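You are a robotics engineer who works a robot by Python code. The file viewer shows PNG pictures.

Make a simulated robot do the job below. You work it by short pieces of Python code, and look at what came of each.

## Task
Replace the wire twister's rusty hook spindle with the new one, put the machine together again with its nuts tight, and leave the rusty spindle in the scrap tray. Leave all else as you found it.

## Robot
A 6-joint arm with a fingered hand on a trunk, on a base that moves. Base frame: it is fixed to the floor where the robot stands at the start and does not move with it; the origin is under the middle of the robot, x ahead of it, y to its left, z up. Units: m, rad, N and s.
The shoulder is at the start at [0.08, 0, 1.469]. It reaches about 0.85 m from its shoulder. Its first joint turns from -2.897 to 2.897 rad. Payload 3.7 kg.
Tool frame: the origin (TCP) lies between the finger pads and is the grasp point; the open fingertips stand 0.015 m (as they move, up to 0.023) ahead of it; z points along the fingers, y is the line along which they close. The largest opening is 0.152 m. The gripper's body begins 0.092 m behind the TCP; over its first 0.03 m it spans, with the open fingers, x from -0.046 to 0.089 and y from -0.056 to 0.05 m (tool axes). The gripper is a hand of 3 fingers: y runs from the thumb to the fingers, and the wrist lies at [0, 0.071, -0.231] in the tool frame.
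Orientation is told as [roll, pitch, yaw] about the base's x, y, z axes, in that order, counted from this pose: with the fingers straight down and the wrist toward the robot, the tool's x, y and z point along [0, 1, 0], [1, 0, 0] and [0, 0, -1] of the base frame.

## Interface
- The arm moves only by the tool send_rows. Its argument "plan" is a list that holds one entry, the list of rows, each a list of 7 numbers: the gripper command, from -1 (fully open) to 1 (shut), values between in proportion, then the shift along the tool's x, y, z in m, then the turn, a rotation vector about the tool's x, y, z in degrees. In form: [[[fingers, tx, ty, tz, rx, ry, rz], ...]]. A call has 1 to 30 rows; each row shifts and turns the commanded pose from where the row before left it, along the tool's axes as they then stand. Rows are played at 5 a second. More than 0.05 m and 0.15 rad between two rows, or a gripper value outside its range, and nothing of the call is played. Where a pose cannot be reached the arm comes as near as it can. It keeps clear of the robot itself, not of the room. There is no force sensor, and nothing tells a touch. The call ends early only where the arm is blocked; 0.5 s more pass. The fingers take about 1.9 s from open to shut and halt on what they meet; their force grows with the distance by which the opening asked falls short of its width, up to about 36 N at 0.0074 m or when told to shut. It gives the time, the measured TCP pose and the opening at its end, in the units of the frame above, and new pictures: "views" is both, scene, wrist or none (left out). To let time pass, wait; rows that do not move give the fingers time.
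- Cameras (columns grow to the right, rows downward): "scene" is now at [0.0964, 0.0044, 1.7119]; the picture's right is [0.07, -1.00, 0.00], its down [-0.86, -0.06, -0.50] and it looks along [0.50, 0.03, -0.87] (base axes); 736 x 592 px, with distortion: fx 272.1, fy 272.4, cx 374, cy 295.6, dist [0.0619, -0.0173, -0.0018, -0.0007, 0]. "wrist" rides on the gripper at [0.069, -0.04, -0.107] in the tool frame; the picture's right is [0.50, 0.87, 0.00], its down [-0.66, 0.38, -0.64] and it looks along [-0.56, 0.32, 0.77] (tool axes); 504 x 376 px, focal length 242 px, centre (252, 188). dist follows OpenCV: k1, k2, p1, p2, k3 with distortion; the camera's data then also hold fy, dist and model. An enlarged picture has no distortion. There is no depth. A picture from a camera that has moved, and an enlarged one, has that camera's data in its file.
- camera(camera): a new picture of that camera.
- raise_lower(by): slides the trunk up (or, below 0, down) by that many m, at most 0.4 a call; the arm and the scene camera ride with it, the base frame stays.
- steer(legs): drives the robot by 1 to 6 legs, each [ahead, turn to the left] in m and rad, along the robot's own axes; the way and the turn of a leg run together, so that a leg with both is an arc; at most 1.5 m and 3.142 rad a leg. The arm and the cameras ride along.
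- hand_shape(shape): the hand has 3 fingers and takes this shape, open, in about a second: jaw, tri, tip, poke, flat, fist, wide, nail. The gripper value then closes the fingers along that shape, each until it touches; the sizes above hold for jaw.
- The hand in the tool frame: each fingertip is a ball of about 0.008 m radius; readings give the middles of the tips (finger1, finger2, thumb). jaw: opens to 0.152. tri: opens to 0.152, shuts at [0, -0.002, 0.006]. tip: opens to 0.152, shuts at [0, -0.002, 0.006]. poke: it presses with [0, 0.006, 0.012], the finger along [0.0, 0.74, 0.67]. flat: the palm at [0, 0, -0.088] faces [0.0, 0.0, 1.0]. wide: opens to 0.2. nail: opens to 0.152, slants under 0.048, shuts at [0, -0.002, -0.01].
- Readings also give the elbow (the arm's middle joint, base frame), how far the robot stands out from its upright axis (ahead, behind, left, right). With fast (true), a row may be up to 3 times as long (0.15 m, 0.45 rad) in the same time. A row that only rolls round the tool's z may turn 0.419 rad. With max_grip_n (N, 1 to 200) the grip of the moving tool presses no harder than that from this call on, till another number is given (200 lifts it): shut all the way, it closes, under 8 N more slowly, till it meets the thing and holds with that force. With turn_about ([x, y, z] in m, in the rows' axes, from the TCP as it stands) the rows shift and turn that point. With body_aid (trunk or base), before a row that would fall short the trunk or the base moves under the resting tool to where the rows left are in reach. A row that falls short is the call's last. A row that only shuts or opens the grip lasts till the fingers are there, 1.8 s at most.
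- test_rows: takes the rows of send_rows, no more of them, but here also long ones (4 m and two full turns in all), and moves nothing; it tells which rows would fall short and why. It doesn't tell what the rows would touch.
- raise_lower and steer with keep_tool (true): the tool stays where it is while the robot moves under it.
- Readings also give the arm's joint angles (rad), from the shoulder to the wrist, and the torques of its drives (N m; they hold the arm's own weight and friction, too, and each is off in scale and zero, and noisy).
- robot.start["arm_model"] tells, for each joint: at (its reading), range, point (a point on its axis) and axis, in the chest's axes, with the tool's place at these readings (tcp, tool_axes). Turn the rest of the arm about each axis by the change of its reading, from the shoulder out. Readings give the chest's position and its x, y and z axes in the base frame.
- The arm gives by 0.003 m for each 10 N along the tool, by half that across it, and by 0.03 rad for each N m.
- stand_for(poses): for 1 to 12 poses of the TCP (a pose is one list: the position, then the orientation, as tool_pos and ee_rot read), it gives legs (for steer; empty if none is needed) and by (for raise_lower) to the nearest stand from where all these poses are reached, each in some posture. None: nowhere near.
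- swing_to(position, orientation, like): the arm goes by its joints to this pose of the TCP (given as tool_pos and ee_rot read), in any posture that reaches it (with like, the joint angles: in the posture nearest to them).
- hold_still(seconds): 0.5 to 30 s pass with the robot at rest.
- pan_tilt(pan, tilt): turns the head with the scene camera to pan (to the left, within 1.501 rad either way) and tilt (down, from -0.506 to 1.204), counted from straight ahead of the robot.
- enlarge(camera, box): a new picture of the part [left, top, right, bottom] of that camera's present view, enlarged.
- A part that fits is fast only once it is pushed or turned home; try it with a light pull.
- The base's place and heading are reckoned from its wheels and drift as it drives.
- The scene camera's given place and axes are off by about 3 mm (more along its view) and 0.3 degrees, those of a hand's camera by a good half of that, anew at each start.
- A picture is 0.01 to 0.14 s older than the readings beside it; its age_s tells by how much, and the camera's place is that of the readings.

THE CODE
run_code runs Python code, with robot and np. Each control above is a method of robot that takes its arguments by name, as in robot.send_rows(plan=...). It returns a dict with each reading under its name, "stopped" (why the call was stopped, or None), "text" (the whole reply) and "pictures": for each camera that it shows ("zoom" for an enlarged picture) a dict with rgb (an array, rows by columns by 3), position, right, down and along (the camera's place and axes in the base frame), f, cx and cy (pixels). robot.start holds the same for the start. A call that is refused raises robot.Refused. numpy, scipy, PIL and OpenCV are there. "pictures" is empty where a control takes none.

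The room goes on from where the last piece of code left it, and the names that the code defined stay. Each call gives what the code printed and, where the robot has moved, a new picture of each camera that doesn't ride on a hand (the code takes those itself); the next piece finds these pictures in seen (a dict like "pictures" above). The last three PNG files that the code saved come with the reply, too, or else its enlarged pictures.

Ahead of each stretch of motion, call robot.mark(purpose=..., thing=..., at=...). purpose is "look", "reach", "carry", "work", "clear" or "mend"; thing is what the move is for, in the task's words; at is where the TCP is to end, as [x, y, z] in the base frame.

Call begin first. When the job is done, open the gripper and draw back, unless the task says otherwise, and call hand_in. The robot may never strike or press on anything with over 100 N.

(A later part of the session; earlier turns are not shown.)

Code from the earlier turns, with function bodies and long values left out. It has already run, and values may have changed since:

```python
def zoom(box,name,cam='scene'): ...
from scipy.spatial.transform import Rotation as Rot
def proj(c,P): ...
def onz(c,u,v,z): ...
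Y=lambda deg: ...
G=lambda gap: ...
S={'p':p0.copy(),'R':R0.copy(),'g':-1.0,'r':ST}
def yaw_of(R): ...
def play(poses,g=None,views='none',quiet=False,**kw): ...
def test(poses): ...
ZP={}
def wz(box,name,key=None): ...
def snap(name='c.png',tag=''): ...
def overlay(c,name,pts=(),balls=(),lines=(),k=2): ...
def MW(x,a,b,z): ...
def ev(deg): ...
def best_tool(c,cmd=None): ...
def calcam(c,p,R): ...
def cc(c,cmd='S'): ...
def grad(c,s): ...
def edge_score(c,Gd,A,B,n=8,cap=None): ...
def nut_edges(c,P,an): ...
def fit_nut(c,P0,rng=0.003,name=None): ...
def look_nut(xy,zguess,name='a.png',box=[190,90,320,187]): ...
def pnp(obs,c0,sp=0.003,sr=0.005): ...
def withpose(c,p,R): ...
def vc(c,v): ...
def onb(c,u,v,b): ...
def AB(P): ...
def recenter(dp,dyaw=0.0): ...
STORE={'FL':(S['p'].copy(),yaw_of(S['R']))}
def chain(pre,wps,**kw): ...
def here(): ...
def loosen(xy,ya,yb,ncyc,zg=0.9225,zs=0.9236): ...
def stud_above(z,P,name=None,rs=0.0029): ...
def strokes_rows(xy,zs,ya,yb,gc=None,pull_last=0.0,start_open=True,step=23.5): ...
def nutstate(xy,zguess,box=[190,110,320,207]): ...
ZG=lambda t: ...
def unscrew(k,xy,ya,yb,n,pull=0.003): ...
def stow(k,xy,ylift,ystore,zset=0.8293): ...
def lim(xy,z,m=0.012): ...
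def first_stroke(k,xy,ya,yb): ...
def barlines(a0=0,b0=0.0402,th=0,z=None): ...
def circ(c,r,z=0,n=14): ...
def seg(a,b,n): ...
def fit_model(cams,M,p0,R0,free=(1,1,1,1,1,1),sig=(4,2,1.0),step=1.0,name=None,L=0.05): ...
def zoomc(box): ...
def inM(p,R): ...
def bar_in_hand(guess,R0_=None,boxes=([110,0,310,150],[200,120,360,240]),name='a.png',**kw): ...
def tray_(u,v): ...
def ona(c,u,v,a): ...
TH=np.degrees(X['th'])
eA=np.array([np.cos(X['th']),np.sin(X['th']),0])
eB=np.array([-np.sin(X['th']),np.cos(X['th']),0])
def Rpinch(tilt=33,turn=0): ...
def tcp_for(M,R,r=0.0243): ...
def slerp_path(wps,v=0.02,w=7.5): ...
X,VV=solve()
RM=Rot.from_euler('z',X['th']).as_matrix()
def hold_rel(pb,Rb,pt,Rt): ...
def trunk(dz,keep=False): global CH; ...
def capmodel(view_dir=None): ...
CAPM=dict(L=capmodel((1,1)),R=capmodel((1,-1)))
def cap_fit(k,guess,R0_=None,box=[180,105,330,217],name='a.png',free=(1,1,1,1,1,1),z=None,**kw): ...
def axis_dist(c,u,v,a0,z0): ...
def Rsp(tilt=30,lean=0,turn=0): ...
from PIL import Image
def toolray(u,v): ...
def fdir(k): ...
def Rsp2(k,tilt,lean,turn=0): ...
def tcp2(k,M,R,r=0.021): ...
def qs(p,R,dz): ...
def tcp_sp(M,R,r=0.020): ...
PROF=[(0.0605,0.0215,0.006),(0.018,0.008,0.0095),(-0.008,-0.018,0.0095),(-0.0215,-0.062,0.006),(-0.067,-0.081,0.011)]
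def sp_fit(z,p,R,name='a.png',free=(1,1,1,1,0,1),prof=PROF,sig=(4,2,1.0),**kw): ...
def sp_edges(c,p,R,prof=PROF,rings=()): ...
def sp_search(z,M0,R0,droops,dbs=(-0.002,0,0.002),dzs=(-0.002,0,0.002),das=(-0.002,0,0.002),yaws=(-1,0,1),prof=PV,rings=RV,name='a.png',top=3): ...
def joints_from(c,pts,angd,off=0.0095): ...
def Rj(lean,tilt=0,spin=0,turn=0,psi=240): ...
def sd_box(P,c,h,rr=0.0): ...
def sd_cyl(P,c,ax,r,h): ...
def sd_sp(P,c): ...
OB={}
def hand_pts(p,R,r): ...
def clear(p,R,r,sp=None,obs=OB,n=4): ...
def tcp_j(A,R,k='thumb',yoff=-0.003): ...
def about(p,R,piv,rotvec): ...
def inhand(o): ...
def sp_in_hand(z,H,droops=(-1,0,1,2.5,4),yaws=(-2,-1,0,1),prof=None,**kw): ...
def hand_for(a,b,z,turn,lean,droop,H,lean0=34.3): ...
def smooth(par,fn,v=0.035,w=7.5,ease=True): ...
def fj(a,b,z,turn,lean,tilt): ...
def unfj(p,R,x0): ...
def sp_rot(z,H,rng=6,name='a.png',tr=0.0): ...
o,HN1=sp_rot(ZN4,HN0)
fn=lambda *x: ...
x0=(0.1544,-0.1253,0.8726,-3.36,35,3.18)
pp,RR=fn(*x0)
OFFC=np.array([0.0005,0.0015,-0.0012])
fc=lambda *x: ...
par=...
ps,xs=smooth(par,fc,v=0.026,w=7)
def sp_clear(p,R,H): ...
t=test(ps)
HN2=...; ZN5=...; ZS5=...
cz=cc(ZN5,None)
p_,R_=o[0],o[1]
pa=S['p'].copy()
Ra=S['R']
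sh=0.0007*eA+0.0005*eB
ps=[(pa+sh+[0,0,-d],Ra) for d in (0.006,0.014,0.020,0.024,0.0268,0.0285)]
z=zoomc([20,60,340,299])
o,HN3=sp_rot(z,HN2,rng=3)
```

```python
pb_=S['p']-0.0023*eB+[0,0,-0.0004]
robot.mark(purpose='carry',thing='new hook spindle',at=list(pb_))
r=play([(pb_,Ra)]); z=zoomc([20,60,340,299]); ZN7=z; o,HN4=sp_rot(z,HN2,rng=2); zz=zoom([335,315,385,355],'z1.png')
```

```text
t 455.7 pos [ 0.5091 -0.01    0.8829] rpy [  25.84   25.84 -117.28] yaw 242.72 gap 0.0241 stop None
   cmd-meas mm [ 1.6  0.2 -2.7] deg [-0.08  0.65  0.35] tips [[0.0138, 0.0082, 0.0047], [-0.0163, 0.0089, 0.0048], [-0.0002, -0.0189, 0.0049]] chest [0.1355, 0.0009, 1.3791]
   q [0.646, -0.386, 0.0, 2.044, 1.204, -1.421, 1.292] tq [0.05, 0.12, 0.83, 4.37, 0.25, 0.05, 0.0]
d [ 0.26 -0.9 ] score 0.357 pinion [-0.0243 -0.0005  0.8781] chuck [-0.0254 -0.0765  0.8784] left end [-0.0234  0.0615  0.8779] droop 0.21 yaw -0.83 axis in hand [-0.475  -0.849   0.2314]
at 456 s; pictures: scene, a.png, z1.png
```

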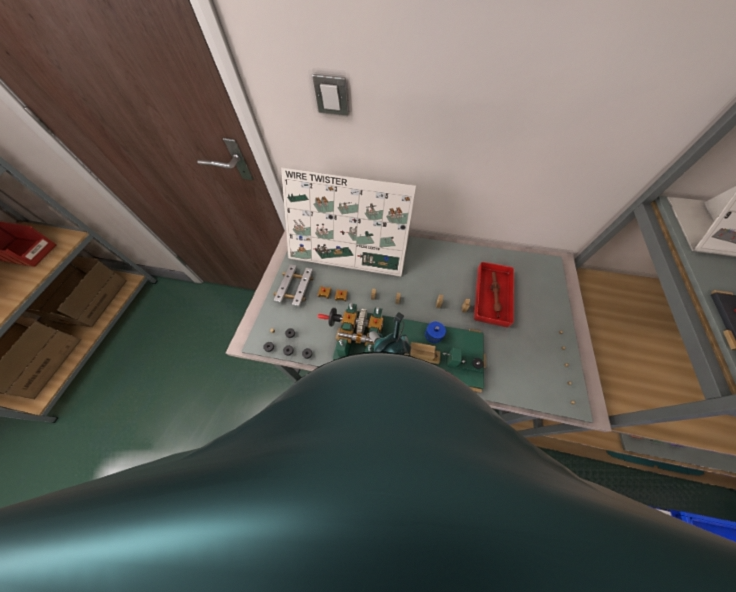

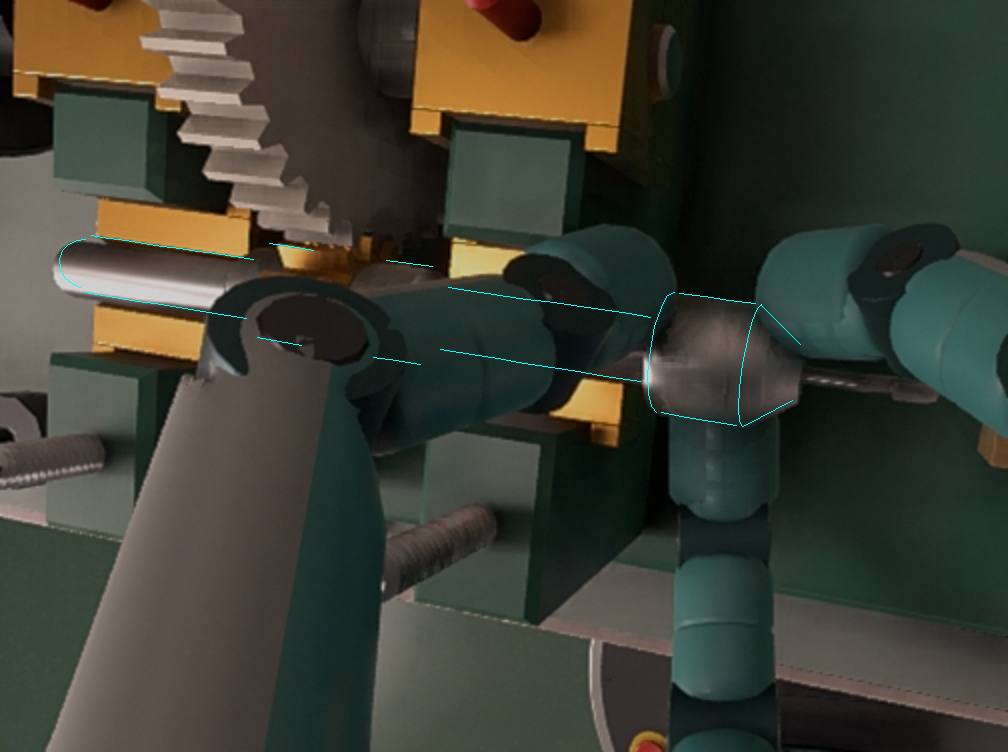

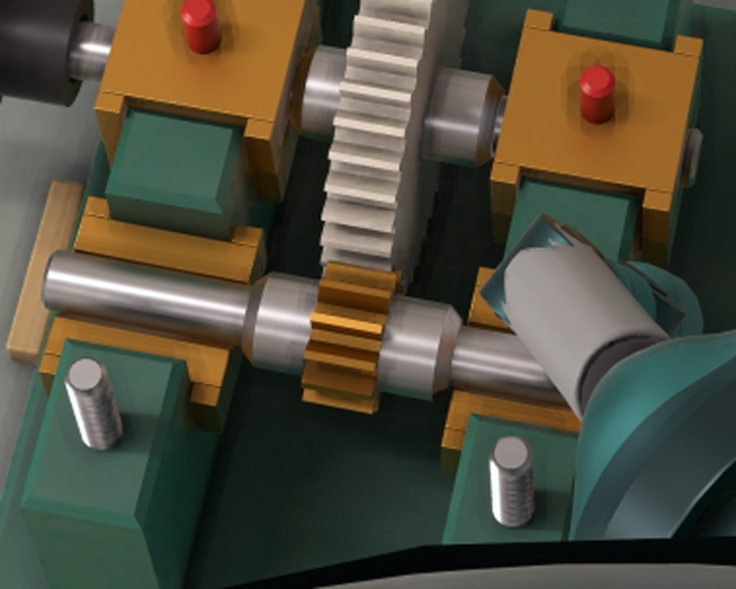

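```python
p_=S['p']+[0,0,0.001]
ps=[(p_,Ra),(p_,Ra),(p_-Ra[:,2]*0.004+[0,0,0.001],Ra),(p_-Ra[:,2]*0.008+[0,0,0.005],Ra)]
Rb_=Rj(29,12); ps+=[(p_-Ra[:,2]*0.008+[0,0,0.016],Rot.from_matrix([Ra,Rb_]).mean().as_matrix()),(p_-Ra[:,2]*0.006+[0,0,0.032],Rb_)]
for p,R in ps: print(clear(p-OFFC,R,0.0235,[-0.025,-0.0003,0.878],n=3),qs(p,R,0))
t=test(ps); print(t[:60])
if t.startswith('every'):
    robot.mark(purpose='clear',thing='new hook spindle',at=list(ps[-1][0]))
    r=play(ps,g=G(0.031)); c=snap('c.png','new seated'); zz=zoom([335,315,405,371],'z1.png')
import re
def resync(n=20,seed_=0):
    """read the robot's own commanded pose out of test_rows (nothing moves)"""
    rs=np.random.RandomState(seed_); obs=[]
    for i in range(n):
        d=rs.uniform(-1,1,3); d*=(1.2 if i%2 else 0.05)/np.linalg.norm(d); rv=np.array([[0,0,0],[179.,0,0],[0,179.,0],[0,0,179.]])[(i//2)%4]
        t=robot.test_rows(plan=[[[float(S['g']),*map(float,d),*map(float,rv)]]])['text']
        T=np.array(eval(t.split('(base frame):')[1].strip().split('\n')[0])); obs.append((d,Rot.from_rotvec(np.radians(rv)).as_matrix(),T))
    from scipy.optimize import least_squares
    def f(y):
        R=Rot.from_rotvec(y[3:6]).as_matrix()@S['R']; tp=y[6:].reshape(3,3)
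        return np.concatenate([(S['p']+y[:3]+(d+tp@Q.T)@R.T-T).ravel() for d,Q,T in obs])
    s=least_squares(f,np.r_[np.zeros(6),np.array(S['r']['fingertips']).ravel()])
    print('own cmd - S: mm',(s.x[:3]*1000).round(2),'deg',np.degrees(s.x[3:6]).round(3),'rms mm',(np.sqrt(np.mean(s.fun**2))*1000).round(2))
    return S['p']+s.x[:3],Rot.from_rotvec(s.x[3:6]).as_matrix()@S['R']
pr,Rr=resync(16)
```

```text
[(-0.8, 'thumb', 1, 'midpostR'), (0.7, 'thumb', 0, 'spindle'), (1.3, 'f2', 0, 'spindle')] [-0.38, 2.04, 1.19, -1.43, 1.3]
[(-0.8, 'thumb', 1, 'midpostR'), (0.7, 'thumb', 0, 'spindle'), (1.3, 'f2', 0, 'spindle')] [-0.38, 2.04, 1.19, -1.43, 1.3]
[(0.6, 'f2', 0, 'spindle'), (1.0, 'thumb', 0, 'spindle'), (1.7, 'thumb', 0, 'midpostR')] [-0.38, 2.06, 1.19, -1.44, 1.31]
[(0.6, 'f2', 0, 'spindle'), (4.8, 'thumb', 0, 'spindle'), (6.3, 'f1', 0, 'spindle')] [-0.39, 2.09, 1.19, -1.46, 1.33]
[(3.3, 'f2', 0, 'spindle'), (13.8, 'thumb', 0, 'midpostR'), (14.4, 'thumb', 0, 'spindle')] [-0.37, 2.15, 1.16, -1.48, 1.43]
[(12.6, 'f2', 0, 'spindle'), (21.4, 'f2', 0, 'nearpostR'), (24.4, 'f2', 0, 'bearingR')] [-0.35, 2.21, 1.12, -1.5, 1.55]
every row is in reach
fingertips at the last pose, as now be
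t 458.0 pos [ 0.5054 -0.0121  0.9188] rpy [  21.14   23.72 -119.86] yaw 240.14 gap 0.0305 stop None
   cmd-meas mm [ 2.   1.4 -0.7] deg [-0.08  0.16  0.15] tips [[0.0195, 0.0105, 0.0059], [-0.0199, 0.0119, 0.0064], [0.0005, -0.0228, 0.0064]] chest [0.1357, 0.0004, 1.379]
   q [0.623, -0.36, 0.0, 2.21, 1.126, -1.501, 1.539] tq [-0.22, 1.25, 0.83, 5.09, 0.98, 0.26, -0.18]
pic 28 new seated
own cmd - S: mm [-0.81 -0.77  1.48] deg [-0.067 -0.227 -0.156] rms mm 0.29
at 458 s; pictures: scene, c.png, z1.png
```

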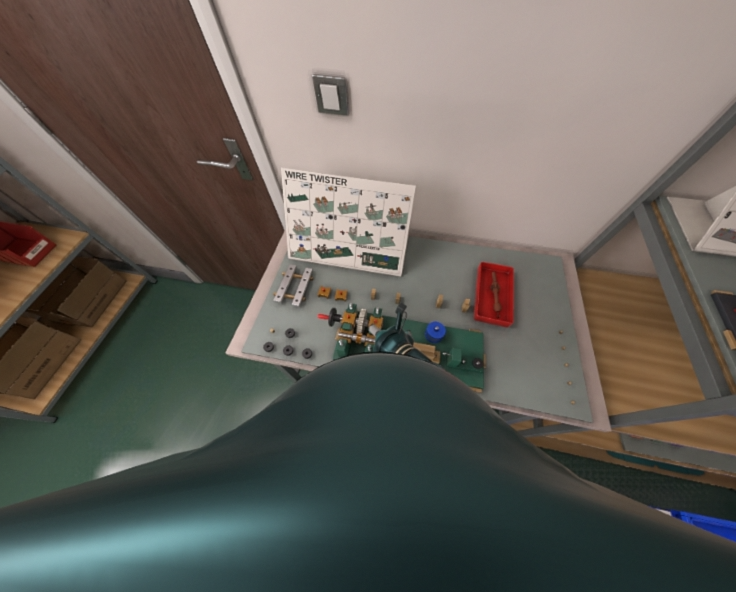

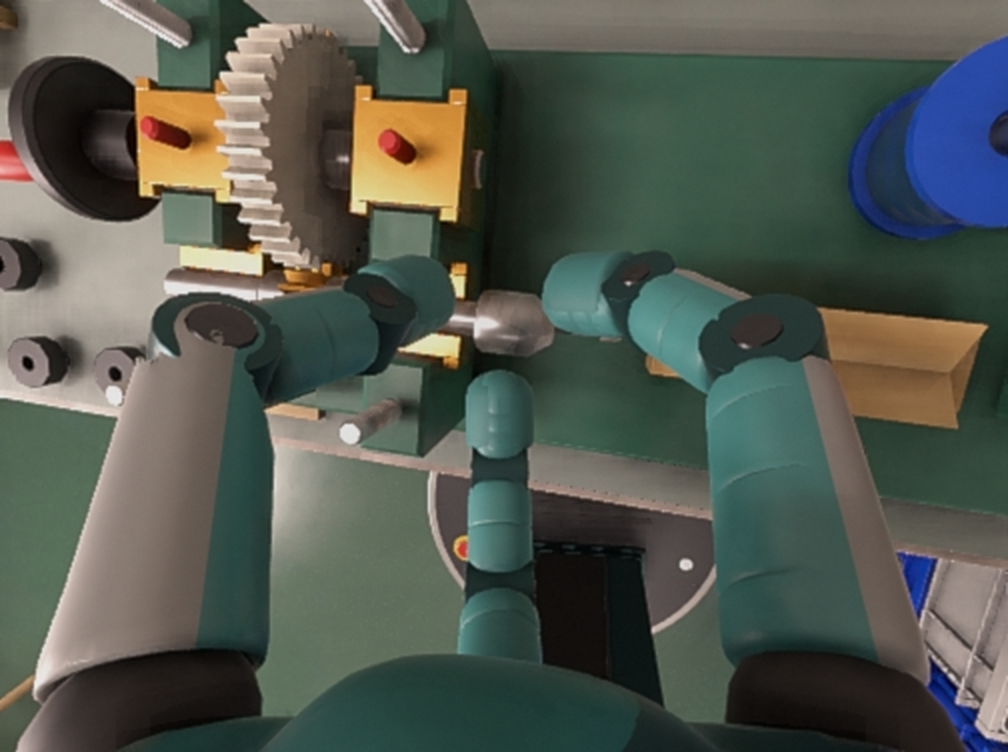

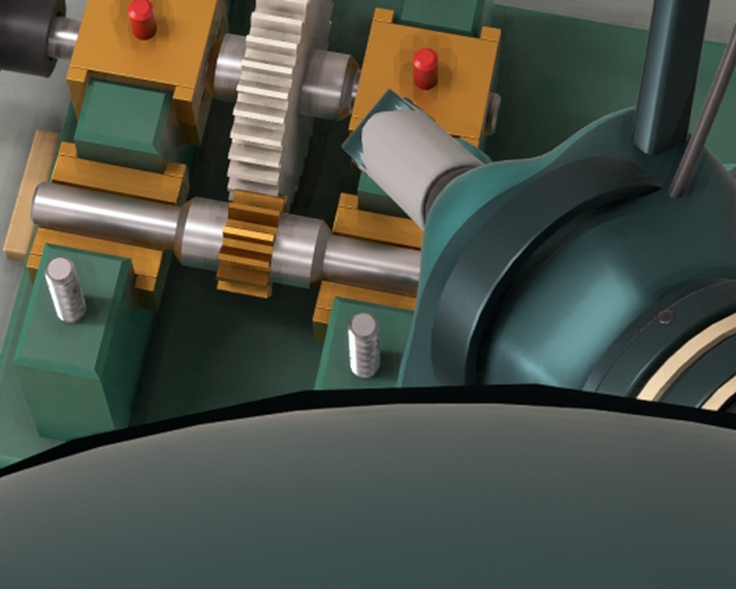

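```python
S['p'],S['R']=pr,Rr
print({k:(v.reshape(-1,3).min(0),v.reshape(-1,3).max(0),len(v)) for k,v in CAPM.items()})
x0=unfj(S['p'],S['R'],(0,29,12)); print(np.round(x0,4))
a_,b_,_=AB(STORE['capR']); tn=209-240-TH
par=[x0,(-0.022,-0.072,0.952,-3,24,9),(0.05,0.005,0.960,-13,11,4),(0.122,0.083,0.925,tn+1,1,0.3),(a_,b_,0.866,tn,0,0)]
ps,xs=smooth(par,fj,v=0.036,w=8)
OB['wheel']=lambda P:np.minimum(sd_cyl(P,[0.025,0.089,0.878],1,0.029,0.004),sd_cyl(P,[0.025,0.10,0.878],1,0.028,0.04))
OB['board']=lambda P:sd_box(P,[0.27,0.1,0.95],[0.02,0.19,0.14])
for (p,R),x in zip(ps,xs): print(x.round(3),qs(p,R,0),clear(p,R,0.02,n=1))
t=test(ps); print(t[:60],yaw_of(ps[-1][1]))
if t.startswith('every'):
    robot.mark(purpose='reach',thing='near right bearing cap',at=list(STORE['capR']))
    r=play(ps,g=G(0.020)); c=snap('c.png','capR pre')
```

```text
{'L': (array([-0.019 , -0.0179, -0.0157]), array([0.019 , 0.0179, 0.014 ]), 91), 'R': (array([-0.019 , -0.0179, -0.0157]), array([0.019 , 0.0179, 0.014 ]), 91)}
[-0.0273 -0.0795  0.9195 -0.1348 29.2341 11.9571]
[-0.026 -0.078  0.935 -1.16  27.238 10.762] [-0.34, 2.29, 1.05, -1.49, 1.68] [(25.6, 'f2', 5, 'studNR')]
[-0.02  -0.069  0.953 -3.616 23.046  8.567] [-0.29, 2.38, 0.89, -1.47, 1.93] [(26.6, 'f2', 4, 'studNR')]
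[ 0.001 -0.046  0.957 -7.123 18.121  6.566] [-0.19, 2.36, 0.67, -1.43, 2.21] [(32.4, 'f2', 8, 'studNR')]
[ 0.025 -0.021  0.959 -9.95  14.577  5.286] [-0.07, 2.3, 0.51, -1.44, 2.41] [(29.2, 'f2', 0, 'gear')]
[  0.049   0.003   0.96  -12.811  11.217   4.081] [0.04, 2.2, 0.39, -1.45, 2.56] [(27.5, 'f2', 0, 'gear')]
[  0.072   0.028   0.957 -16.05    7.682   2.753] [0.15, 2.06, 0.3, -1.46, 2.68] [(17.4, 'f2', 0, 'studFL')]
[  0.094   0.052   0.948 -19.22    4.438   1.54 ] [0.25, 1.9, 0.24, -1.43, 2.78] [(19.8, 'f2', 0, 'studFL')]
[  0.115   0.075   0.933 -21.971   1.709   0.542] [0.34, 1.72, 0.19, -1.36, 2.85] [(36.5, 'body', 3, 'board')]
[  0.129   0.092   0.907 -23.258   0.429   0.127] [0.38, 1.56, 0.17, -1.26, 2.88] [(20.7, 'body', 3, 'board')]
[  0.134   0.098   0.881 -23.63    0.058   0.017] [0.39, 1.44, 0.17, -1.15, 2.88] [(15.2, 'body', 3, 'board')]
[  0.135   0.1     0.866 -23.688  -0.     -0.   ] [0.39, 1.38, 0.18, -1.1, 2.87] [(13.9, 'body', 3, 'board')]
every row is in reach
fingertips at the last pose, as now be 209.00000000000003
t 460.6 pos [0.6916 0.146  0.865 ] rpy [  -0.11   -0.06 -151.09] yaw 208.91 gap 0.0197 stop None
   cmd-meas mm [-1.1 -0.2  1. ] deg [-0.07 -0.11  0.09] tips [[0.0164, 0.0093, 0.0065], [-0.0166, 0.009, 0.0057], [0.0001, -0.0178, 0.0071]] chest [0.1356, 0.0006, 1.379]
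   q [-0.264, 0.4, 0.0, 1.363, 0.175, -1.087, 2.873] tq [-0.32, 11.31, 0.84, 5.97, 0.18, 0.53, -0.13]
pic 29 capR pre
at 461 s; pictures: scene, c.png
```

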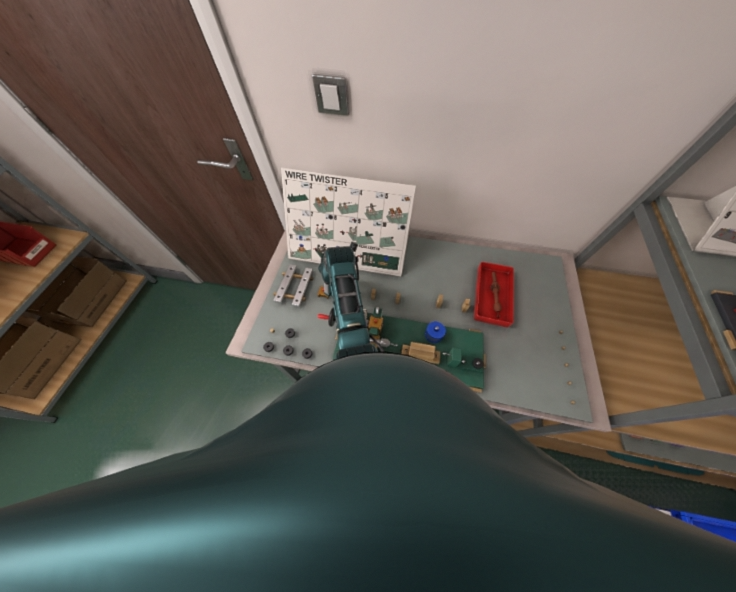

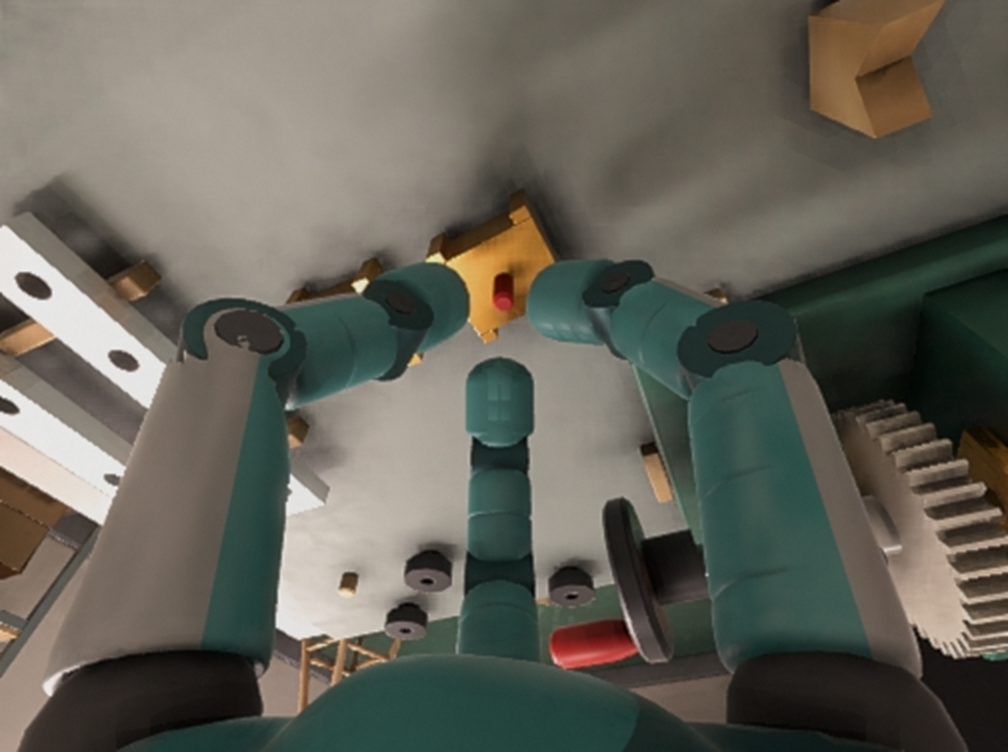

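```python
Rg=Rot.from_euler('z',6,degrees=True).as_matrix()@RM
pc,Rc,pt,Rt,z=cap_fit('R',MW(X,0.135,0.100,0.8277),Rg,box=[190,85,320,182],free=(1,1,0,0,0,1),name='a.png')
im=Image.open('a.png'); im.resize((im.width*2,im.height*2),Image.BICUBIC).save('a.png')
```

```text
cap (array([0.1347, 0.0989, 0.8277]), array([0.  , 0.  , 5.35])) score 0.183 tool [0.1355 0.1002 0.8653] cap-tool mm [ -0.8  -1.3 -37.6]
at 461 s; pictures: a.png
```

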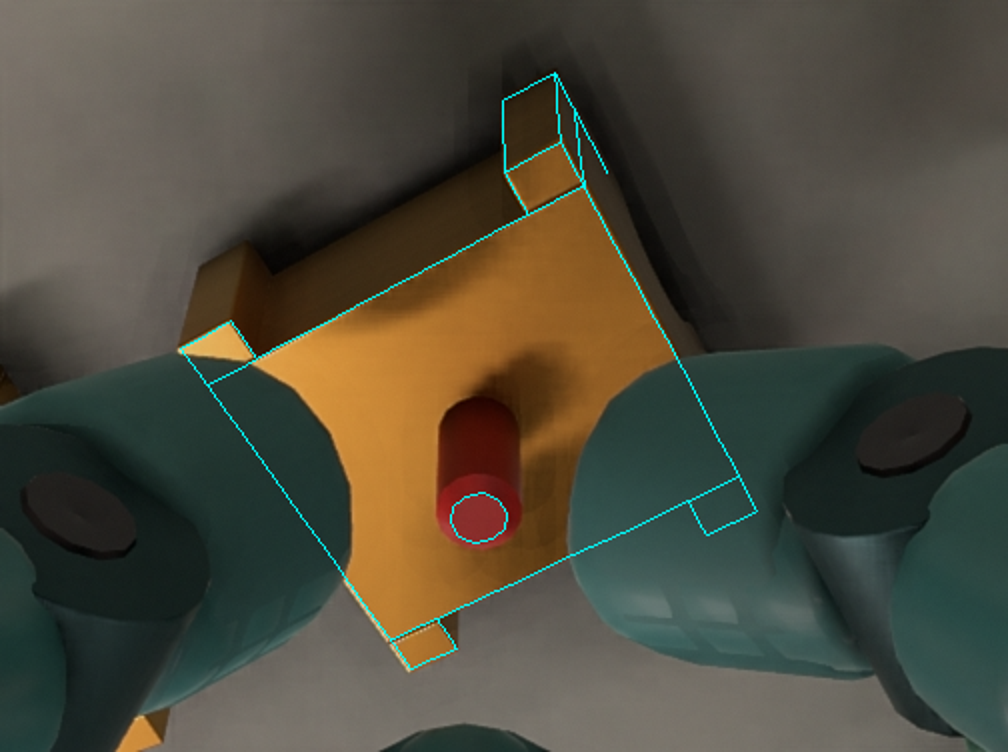

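```python
pg=S['p']+(pc-pt)*[1,1,0]; pg[2]=0.8428
robot.mark(purpose='reach',thing='near right bearing cap',at=list(pg))
R209=Y(209)
r=play([(pg+[0,0,0.012],R209),(pg+[0,0,0.003],R209),(pg,R209),(pg,R209),(pg,R209)],g=[G(0.018)]*3+[1.0,1.0],max_grip_n=12)
pc1,Rc1,pt1,Rt1,z=cap_fit('R',pc,Rc,free=(1,1,0,0,0,1),name='b.png')
HC=(Rt1.T@(pc1-pt1),Rt1.T@Rc1)
```

```text
t 462.4 pos [0.6909 0.1451 0.8441] rpy [   0.      0.34 -150.97] yaw 209.03 gap 0.0021 stop None
   cmd-meas mm [-1.3 -0.5 -1.3] deg [-0.17  0.3  -0.03] tips [[0.0093, 0.005, 0.0072], [-0.0094, 0.0047, 0.008], [-0.0004, -0.0107, 0.0078]] chest [0.135, 0.0006, 1.3791]
   q [-0.26, 0.393, 0.0, 1.299, 0.187, -1.011, 2.852] tq [-0.11, 8.91, 0.81, 4.49, -0.1, 0.07, -0.08]
cap (array([0.1353, 0.0987, 0.8277]), array([0.  , 0.  , 6.29])) score 0.133 tool [0.1349 0.099  0.8436] cap-tool mm [  0.4  -0.3 -15.9]
at 462 s; pictures: scene, b.png
```

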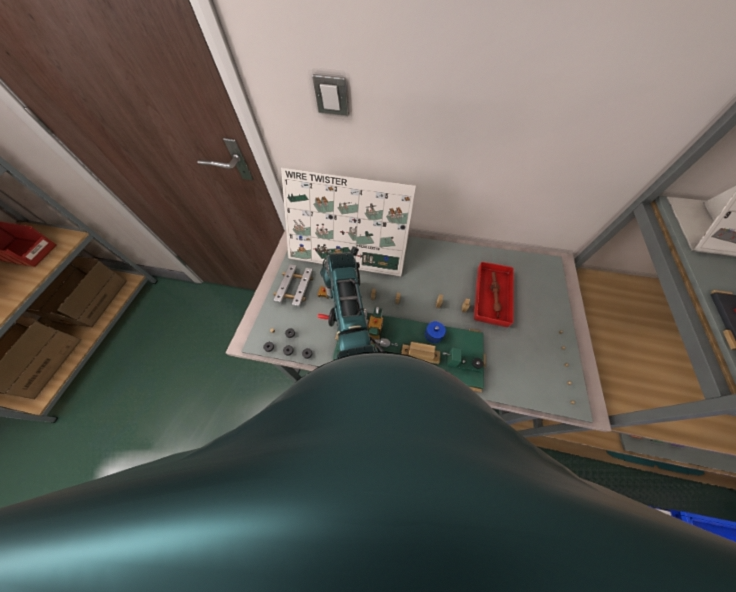

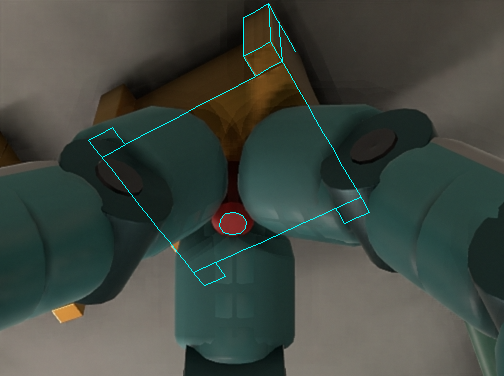

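```python
def fy(a,b,z,psi): return MW(X,a,b,z),Y(psi)
a0,b0,z0=AB(S['p']); psiR=209-5.8
par=[(a0,b0,z0+0.004,209),(a0-0.002,b0-0.003,0.875,209),(0.115,0.07,0.945,208),(0.06,0.01,0.972,206),(-0.012,-0.033,0.965,psiR),(-0.0255,-0.0402,0.930,psiR)]
ps,xs=smooth(par,fy,v=0.032,w=8); ps=[fy(*par[0])]+ps
def capclear(p):
    P=AB(p)+np.array([[u,v,w] for u in (-0.019,0,0.019) for v in (-0.018,0,0.018) for w in (-0.0316,)]); return min((round(float(f(P).min())*1000,1),k) for k,f in OB.items())
for (p,R) in ps: print(AB(p).round(3),qs(p,R,0),capclear(p),clear(p,R,0.011,n=1))
pe,Re=fy(-0.025,-0.0402,0.909,psiR); print(qs(pe,Re,0),clear(pe,Re,0.011,n=2),clear(pe,Re,0.017,n=2))
t=test(ps+[(pe,Re)]); print(t[:80])
if t.startswith('every'):
    robot.mark(purpose='carry',thing='near right bearing cap',at=list(pe))
    r=play(ps); c=snap('c.png','capR over'); z=wz([180,85,330,197],'a.png','capRover')
```

```text
[0.134 0.099 0.847] [0.39, 1.32, 0.18, -1.03, 2.86] (3.2, 'mat') [(14.7, 'body', 3, 'board')]
[0.134 0.098 0.86 ] [0.39, 1.37, 0.18, -1.08, 2.86] (16.7, 'mat') [(15.3, 'body', 3, 'board')]
[0.131 0.094 0.884] [0.38, 1.47, 0.18, -1.17, 2.88] (34.0, 'plate') [(17.7, 'body', 3, 'board')]
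[0.126 0.086 0.913] [0.38, 1.59, 0.17, -1.29, 2.89] (35.9, 'farpostL') [(22.8, 'body', 3, 'board')]
[0.118 0.074 0.939] [0.37, 1.71, 0.17, -1.4, 2.9] (29.4, 'farpostL') [(31.2, 'body', 3, 'board')]
[0.103 0.055 0.956] [0.33, 1.83, 0.19, -1.49, 2.9] (22.3, 'studFL') [(37.5, 'f2', 0, 'studFL')]
[0.085 0.034 0.967] [0.29, 1.96, 0.2, -1.57, 2.89] (13.6, 'studFL') [(31.9, 'f2', 0, 'studFL')]
[0.064 0.013 0.972] [0.23, 2.07, 0.22, -1.63, 2.88] (18.6, 'studFL') [(38.9, 'f2', 0, 'studFL')]
[ 0.039 -0.005  0.971] [0.16, 2.17, 0.23, -1.66, 2.88] (21.8, 'studFR') [(42.4, 'f1', 0, 'studFR')]
[ 0.013 -0.02   0.969] [0.08, 2.27, 0.24, -1.68, 2.88] (23.3, 'gear') [(41.0, 'thumb', 0, 'gear')]
[-0.013 -0.034  0.964] [-0.01, 2.35, 0.25, -1.68, 2.86] (22.7, 'gear') [(40.8, 'f2', 0, 'studNR')]
[-0.023 -0.039  0.943] [-0.08, 2.32, 0.26, -1.59, 2.83] (12.6, 'studNR') [(19.0, 'f2', 0, 'studNR')]
[-0.026 -0.04   0.93 ] [-0.11, 2.3, 0.26, -1.54, 2.81] (6.4, 'midpostR') [(10.0, 'f2', 3, 'studNR')]
[-0.13, 2.24, 0.26, -1.45, 2.79] [(3.3, 'f2', 11, 'studNR'), (5.3, 'f2', 0, 'nearpostR')] [(3.2, 'f2', 9, 'studNR'), (3.3, 'f2', 0, 'nearpostR')]
every row is in reach
fingertips at the last pose, as now bent (base frame): [[0
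t 465.7 pos [0.5117 0.0272 0.9299] rpy [  -0.17   -0.17 -156.93] yaw 203.07 gap 0.0041 stop None
   cmd-meas mm [1.7 0.1 0.1] deg [-0.09 -0.23  0.13] tips [[0.0078, 0.0055, 0.0058], [-0.0081, 0.0047, 0.0055], [-0.0001, -0.0081, 0.0049]] chest [0.1357, 0.0005, 1.379]
   q [0.007, -0.103, 0.0, 2.297, 0.262, -1.543, 2.813] tq [-0.47, 4.86, 0.77, 5.91, 0.15, 0.47, -0.04]
pic 30 capR over
capRover {'f': 812.2, 'cx': 241.9, 'cy': 345.8}
at 466 s; pictures: scene, c.png, a.png
```

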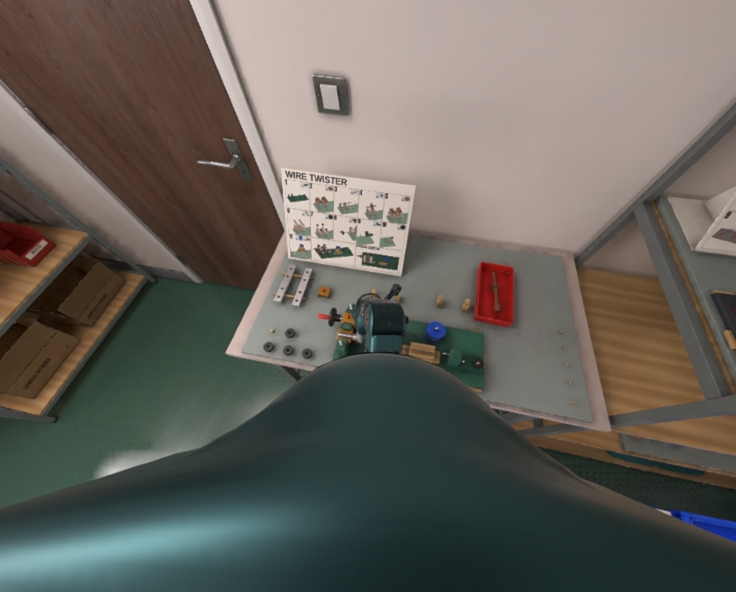

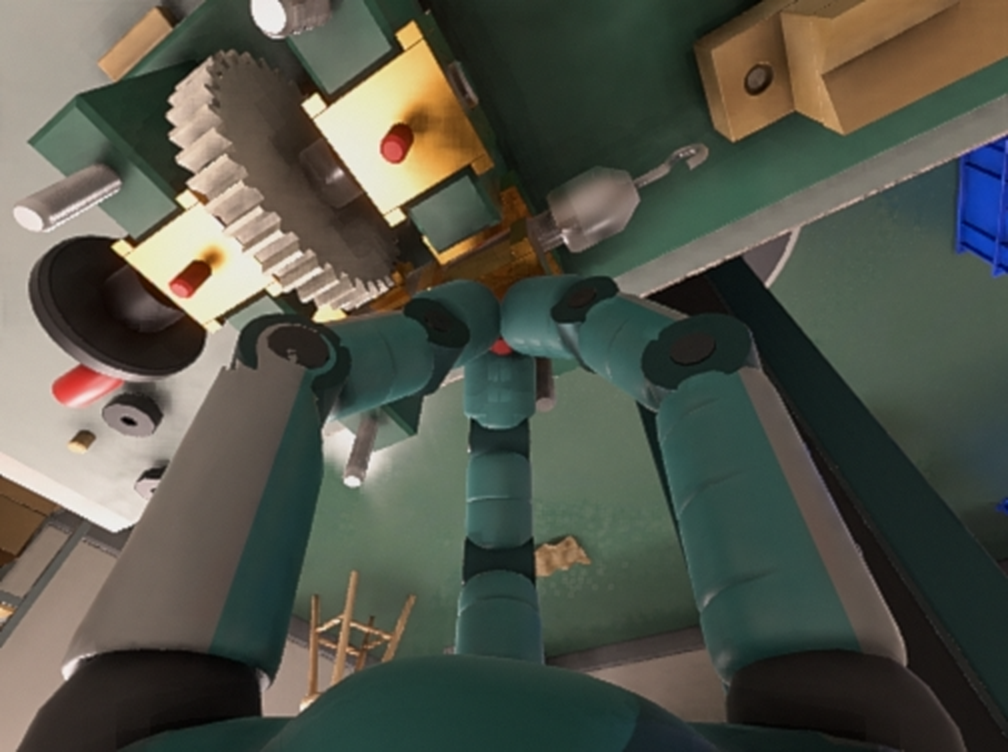

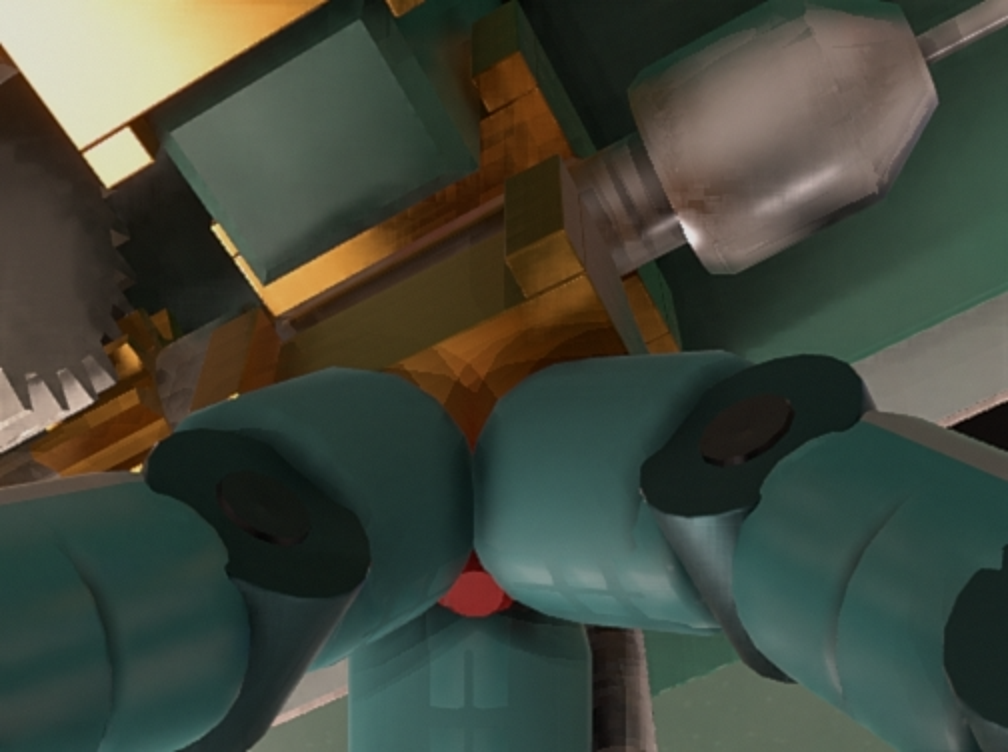

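```python
from scipy.optimize import least_squares
print(np.unique(CAPM['R'].reshape(-1,3)[:,1].round(4))[:12])
def pnp(c,pts,p0,R0,wp=(1,1,1),wr=(1,1,1),k=2):
    X3=np.array([p for p,_ in pts],float); uv=np.array([u for _,u in pts],float)/k
    def f(y):
        R=Rot.from_rotvec(np.radians(RM@y[3:])).as_matrix()@R0; p=p0+RM@y[:3]/1000
        return np.r_[(proj(c,X3@R.T+p)-uv).ravel(),y[:3]*wp,y[3:]*np.array(wr)]
    s=least_squares(f,np.zeros(6)); y=s.x; print('   resid px',np.round(s.fun[:-6].reshape(-1,2),1).tolist())
    return p0+RM@y[:3]/1000,Rot.from_rotvec(np.radians(RM@y[3:])).as_matrix()@R0
z=ZP['capRover']; pt,Rt=best_tool(z,here()); c=calcam(z,pt,Rt)
EI=0.0129
pts=[((0.019,-0.0179,0),(563,228)),((0.019,-EI,0),(506,259)),((0.0151,-EI,0),(524,297)),((0.0151,-0.0179,0),(583,270)),((0.019,-0.0179,-0.0157),(559,155)),((0.019,-EI,-0.0157),(505,181)),((0.019,EI,-0.0157),(257,308)),((0.019,0.0179,-0.0157),(213,331)),((0,0,0.014),(474,594))]
pc2,Rc2=pnp(c,pts,pt+Rt@HC[0],Rt@HC[1],wp=(0.5,0.5,1.0),wr=(0.5,0.5,0.2)); print('cap',inM(pc2,Rc2),'tool',AB(pt))
for nm,uv,zz in (('mid post',[(167,134),(358,21),(440,178),(268,283)],0.892),('lower ear',[(475,78),(521,52),(537,88),(490,113)],0.8777),('far cap ear',[(82,152),(130,125),(153,162),(108,188)],0.894)):
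    print(nm,[AB(onz(c,u/2,v/2,zz))[:2].round(4).tolist() for u,v in uv])
overlay(c,'a.png',lines=[e@Rc2.T+pc2 for e in CAPM['R']],k=2)
```

```text
[-0.0179 -0.0154 -0.0129 -0.0097 -0.0064 -0.0032 -0.0022 -0.0014 -0.      0.0014  0.0022  0.0032]
   resid px [[-0.8, 0.9], [-0.3, -0.7], [1.8, 0.3], [0.1, 0.4], [-1.1, -0.3], [0.3, -0.1], [0.4, -0.0], [-0.2, 0.0], [-0.3, -0.7]]
cap (array([-0.0267, -0.0415,  0.9154]), array([-0.36,  1.12, -1.36])) tool [-0.0263 -0.0407  0.93  ]
mid post [[0.0078, -0.0291], [0.0077, -0.0494], [-0.0079, -0.0484], [-0.0087, -0.0288]]
lower ear [[-0.0059, -0.0532], [-0.0059, -0.0583], [-0.0097, -0.058], [-0.0096, -0.0528]]
far cap ear [[0.0108, -0.0222], [0.0106, -0.0274], [0.0069, -0.0272], [0.0069, -0.0221]]
at 466 s; pictures: a.png
```

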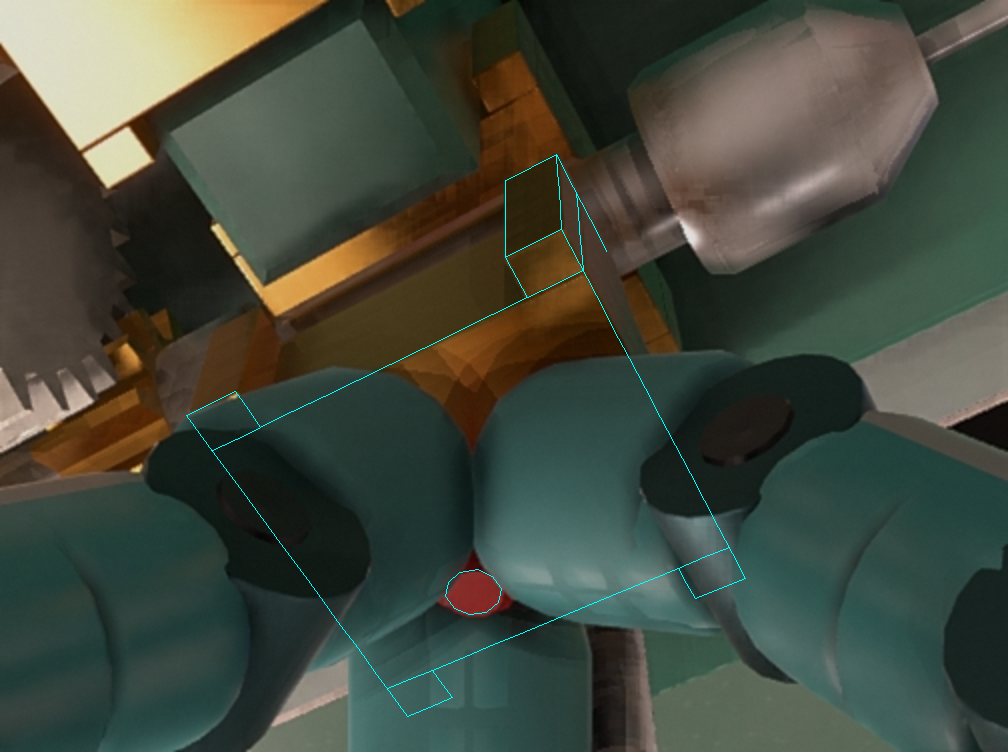

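```python
HC=(Rt.T@(pc2-pt),Rt.T@Rc2)
psiR2=psiR+1.2; p1_=S['p']+0.0018*eA+0.0013*eB+[0,0,-0.0055]
robot.mark(purpose='carry',thing='near right bearing cap',at=list(p1_+[0,0,-0.016]))
r=play([(p1_+[0,0,0.002],Y(psiR2)),(p1_,Y(psiR2))])
def capnow(HC,name='a.png',box=[180,85,330,197],k='R'):
    z=zoomc(box); pt,Rt=best_tool(z,here()); c=calcam(z,pt,Rt); pc=pt+Rt@HC[0]; Rc=Rt@HC[1]
    L=[e@Rc.T+pc for e in CAPM[k]]
    for b in (-0.0402,0.0402):
        L+=[np.array([MW(X,a_,b+b_,0.892) for a_,b_ in ((0.008,0.011),(0.008,-0.011),(-0.008,-0.011),(-0.008,0.011),(0.008,0.011))])]
        L+=[np.array([MW(X,0.025+a_,b+b_,0.894) for a_,b_ in ((-0.0151,0.0179),(-0.0151,-0.0179),(0.0151,-0.0179),(0.0151,0.0179),(-0.0151,0.0179))])]
    overlay(c,name,lines=L,k=2); print('cap by hand',inM(pc,Rc)); return z,c,pc,Rc
z,c,pc3,Rc3=capnow(HC)
```

```text
t 466.3 pos [0.5157 0.0276 0.9239] rpy [  -0.11    0.06 -155.56] yaw 204.44 gap 0.0041 stop None
   cmd-meas mm [-0.4  0.7  0.6] deg [-0.13  0.   -0.04] tips [[0.0078, 0.0055, 0.0058], [-0.0081, 0.0047, 0.0055], [-0.0001, -0.0081, 0.0049]] chest [0.1358, 0.0006, 1.379]
   q [0.009, -0.108, 0.0, 2.272, 0.276, -1.515, 2.786] tq [0.1, 5.11, 0.85, 5.58, 0.31, 0.59, -0.09]
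cap by hand (array([-0.0239, -0.0399,  0.9097]), array([-0.32,  0.92, -0.05]))
at 466 s; pictures: scene, a.png
```

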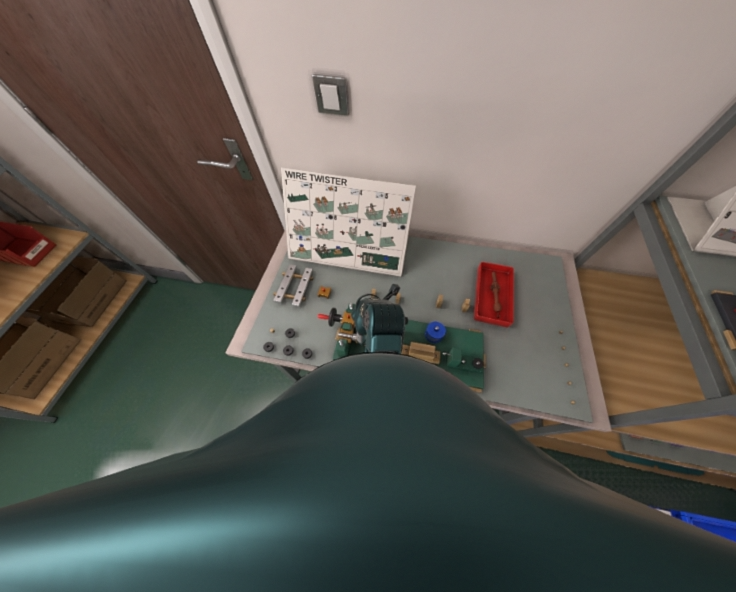

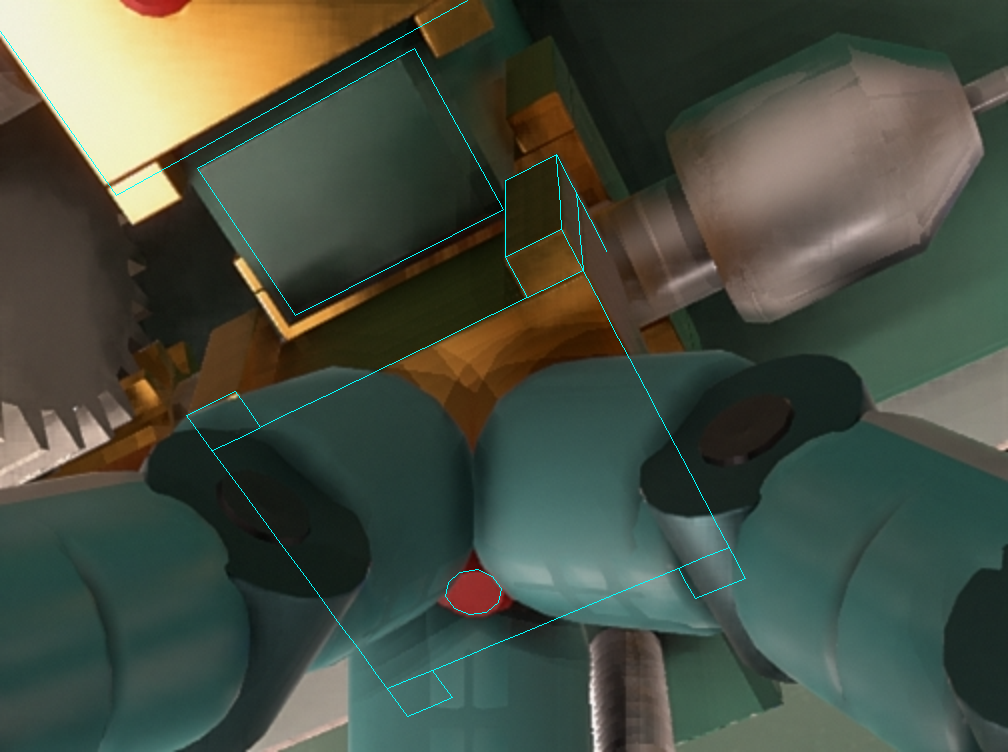

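```python
p2_=S['p']-0.0006*eA-0.0002*eB
ps=[(p2_+[0,0,-d],S['R']) for d in (0.003,0.007,0.012,0.0162)]
r=play(ps); z,c,pc3,Rc3=capnow(HC)
```

```text
t 467.4 pos [0.5153 0.0277 0.9098] rpy [  -0.11    0.06 -155.56] yaw 204.44 gap 0.0041 stop None
   cmd-meas mm [-0.6  0.5 -1.5] deg [-0.13  0.   -0.04] tips [[0.0078, 0.0055, 0.0058], [-0.0081, 0.0047, 0.0055], [-0.0001, -0.0081, 0.0049]] chest [0.1355, 0.0004, 1.3791]
   q [0.005, -0.129, 0.0, 2.231, 0.276, -1.454, 2.772] tq [-0.92, 3.64, 0.81, 5.42, 0.28, 0.38, -0.02]
cap by hand (array([-0.0243, -0.0401,  0.8944]), array([-0.29,  0.91, -0.06]))
at 467 s; pictures: scene, a.png
```

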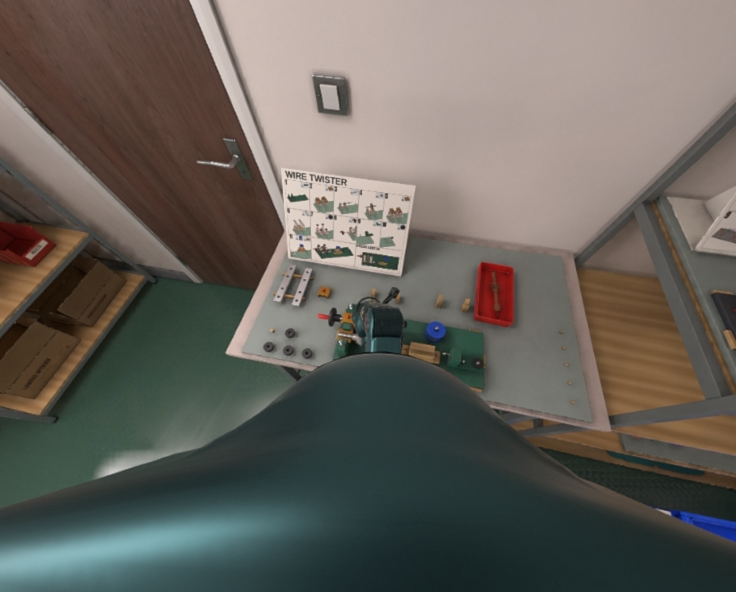

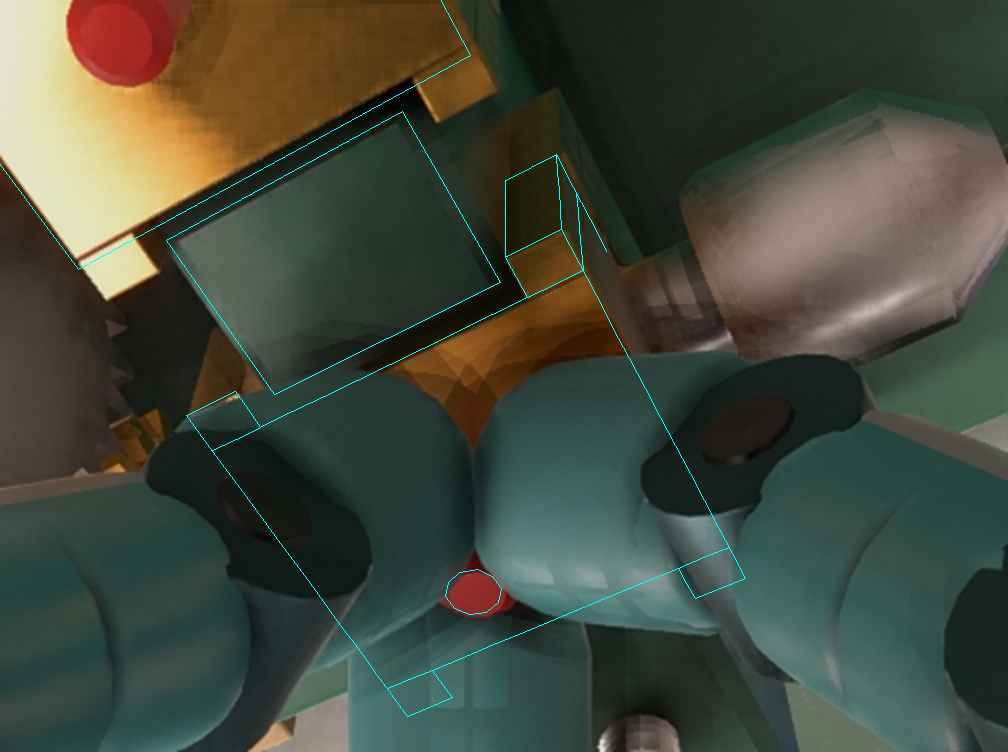

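```python
p_=S['p'].copy(); R_=S['R']
robot.mark(purpose='clear',thing='near right bearing cap',at=list(p_+[0,0,0.022]))
r=play([(p_+[0,0,0.001],R_),(p_+[0,0,0.001],R_),(p_+[0,0,0.008],R_),(p_+[0,0,0.024],R_)],g=G(0.018),quiet=True)
pc_,Rc_,pt,Rt,z=cap_fit('R',MW(X,-0.025,-0.0402,0.894),RM,box=[180,85,330,197],name='b.png',sig=(2,1.0))
a0,b0,z0=AB(S['p']); a_,b_,_=AB(STORE['capL'])
par=[(a0,b0,z0,psiR2),(-0.012,-0.022,0.955,210),(0.06,0.07,0.958,235),(0.125,0.146,0.915,259),(a_,b_,0.866,263)]
ps,xs=smooth(par,fy,v=0.038,w=8)
for (p,R) in ps: print(AB(p).round(3),qs(p,R,0),clear(p,R,0.018,n=1))
t=test(ps); print(t[:80])
if t.startswith('every') and abs(pc_[2]-0.894)<0.002:
    robot.mark(purpose='reach',thing='near left bearing cap',at=list(STORE['capL']))
    r=play(ps,g=G(0.018)); pc,Rc,pt,Rt,z=cap_fit('L',MW(X,0.135,0.160,0.8277),RM,box=[190,85,320,182],free=(1,1,0,0,0,1),name='a.png')
    im=Image.open('a.png'); im.resize((im.width*2,im.height*2),Image.BICUBIC).save('a.png')
    zz=zoom([335,310,425,382],'z1.png')
```

```text
cap (array([-0.0248, -0.04  ,  0.8938]), array([-0.45, -0.1 ,  0.36])) score 0.204 tool [-0.0243 -0.0389  0.9324] cap-tool mm [ -0.5  -1.1 -38.6]
[-0.019 -0.031  0.946] [-0.05, 2.31, 0.29, -1.62, 2.79] [(22.3, 'f2', 0, 'studNR')]
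[-0.004 -0.011  0.956] [0.03, 2.27, 0.33, -1.66, 2.75] [(28.5, 'thumb', 0, 'gear')]
[0.019 0.018 0.957] [0.12, 2.16, 0.38, -1.67, 2.69] [(28.3, 'f1', 0, 'gear')]
[0.042 0.048 0.958] [0.21, 2.03, 0.43, -1.66, 2.61] [(21.9, 'f1', 0, 'studFL')]
[0.065 0.076 0.958] [0.31, 1.88, 0.48, -1.65, 2.52] [(28.9, 'f1', 0, 'studFL')]
[0.087 0.102 0.95 ] [0.39, 1.71, 0.53, -1.62, 2.39] [(43.2, 'f2', 0, 'wheel')]
[0.109 0.126 0.936] [0.48, 1.5, 0.58, -1.57, 2.24] [(38.4, 'body', 3, 'board')]
[0.127 0.148 0.911] [0.57, 1.25, 0.62, -1.49, 2.07] [(24.3, 'body', 3, 'board')]
[0.133 0.157 0.883] [0.61, 1.07, 0.64, -1.4, 1.96] [(19.5, 'body', 3, 'board')]
[0.135 0.16  0.866] [0.63, 0.97, 0.65, -1.34, 1.9] [(18.2, 'body', 3, 'board')]
every row is in reach
fingertips at the last pose, as now bent (base frame): [[0
t 471.0 pos [0.6977 0.2055 0.8646] rpy [ -0.11  -0.29 -97.23] yaw 262.77 gap 0.0185 stop None
   cmd-meas mm [ 0.5 -0.2  1.4] deg [ 0.27 -0.15  0.23] tips [[0.0148, 0.0076, 0.0058], [-0.0146, 0.0094, 0.0057], [-0.0008, -0.017, 0.0055]] chest [0.1356, 0.0008, 1.379]
   q [-0.281, 0.637, 0.0, 0.949, 0.651, -1.328, 1.899] tq [-0.03, 13.63, 0.82, 5.47, 0.64, 0.17, -0.12]
cap (array([0.1359, 0.157 , 0.8277]), array([ 0.  ,  0.  , -0.76])) score 0.156 tool [0.1349 0.1601 0.8652] cap-tool mm [  1.   -3.1 -37.5]
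at 471 s; pictures: scene, b.png, a.png, z1.png
```

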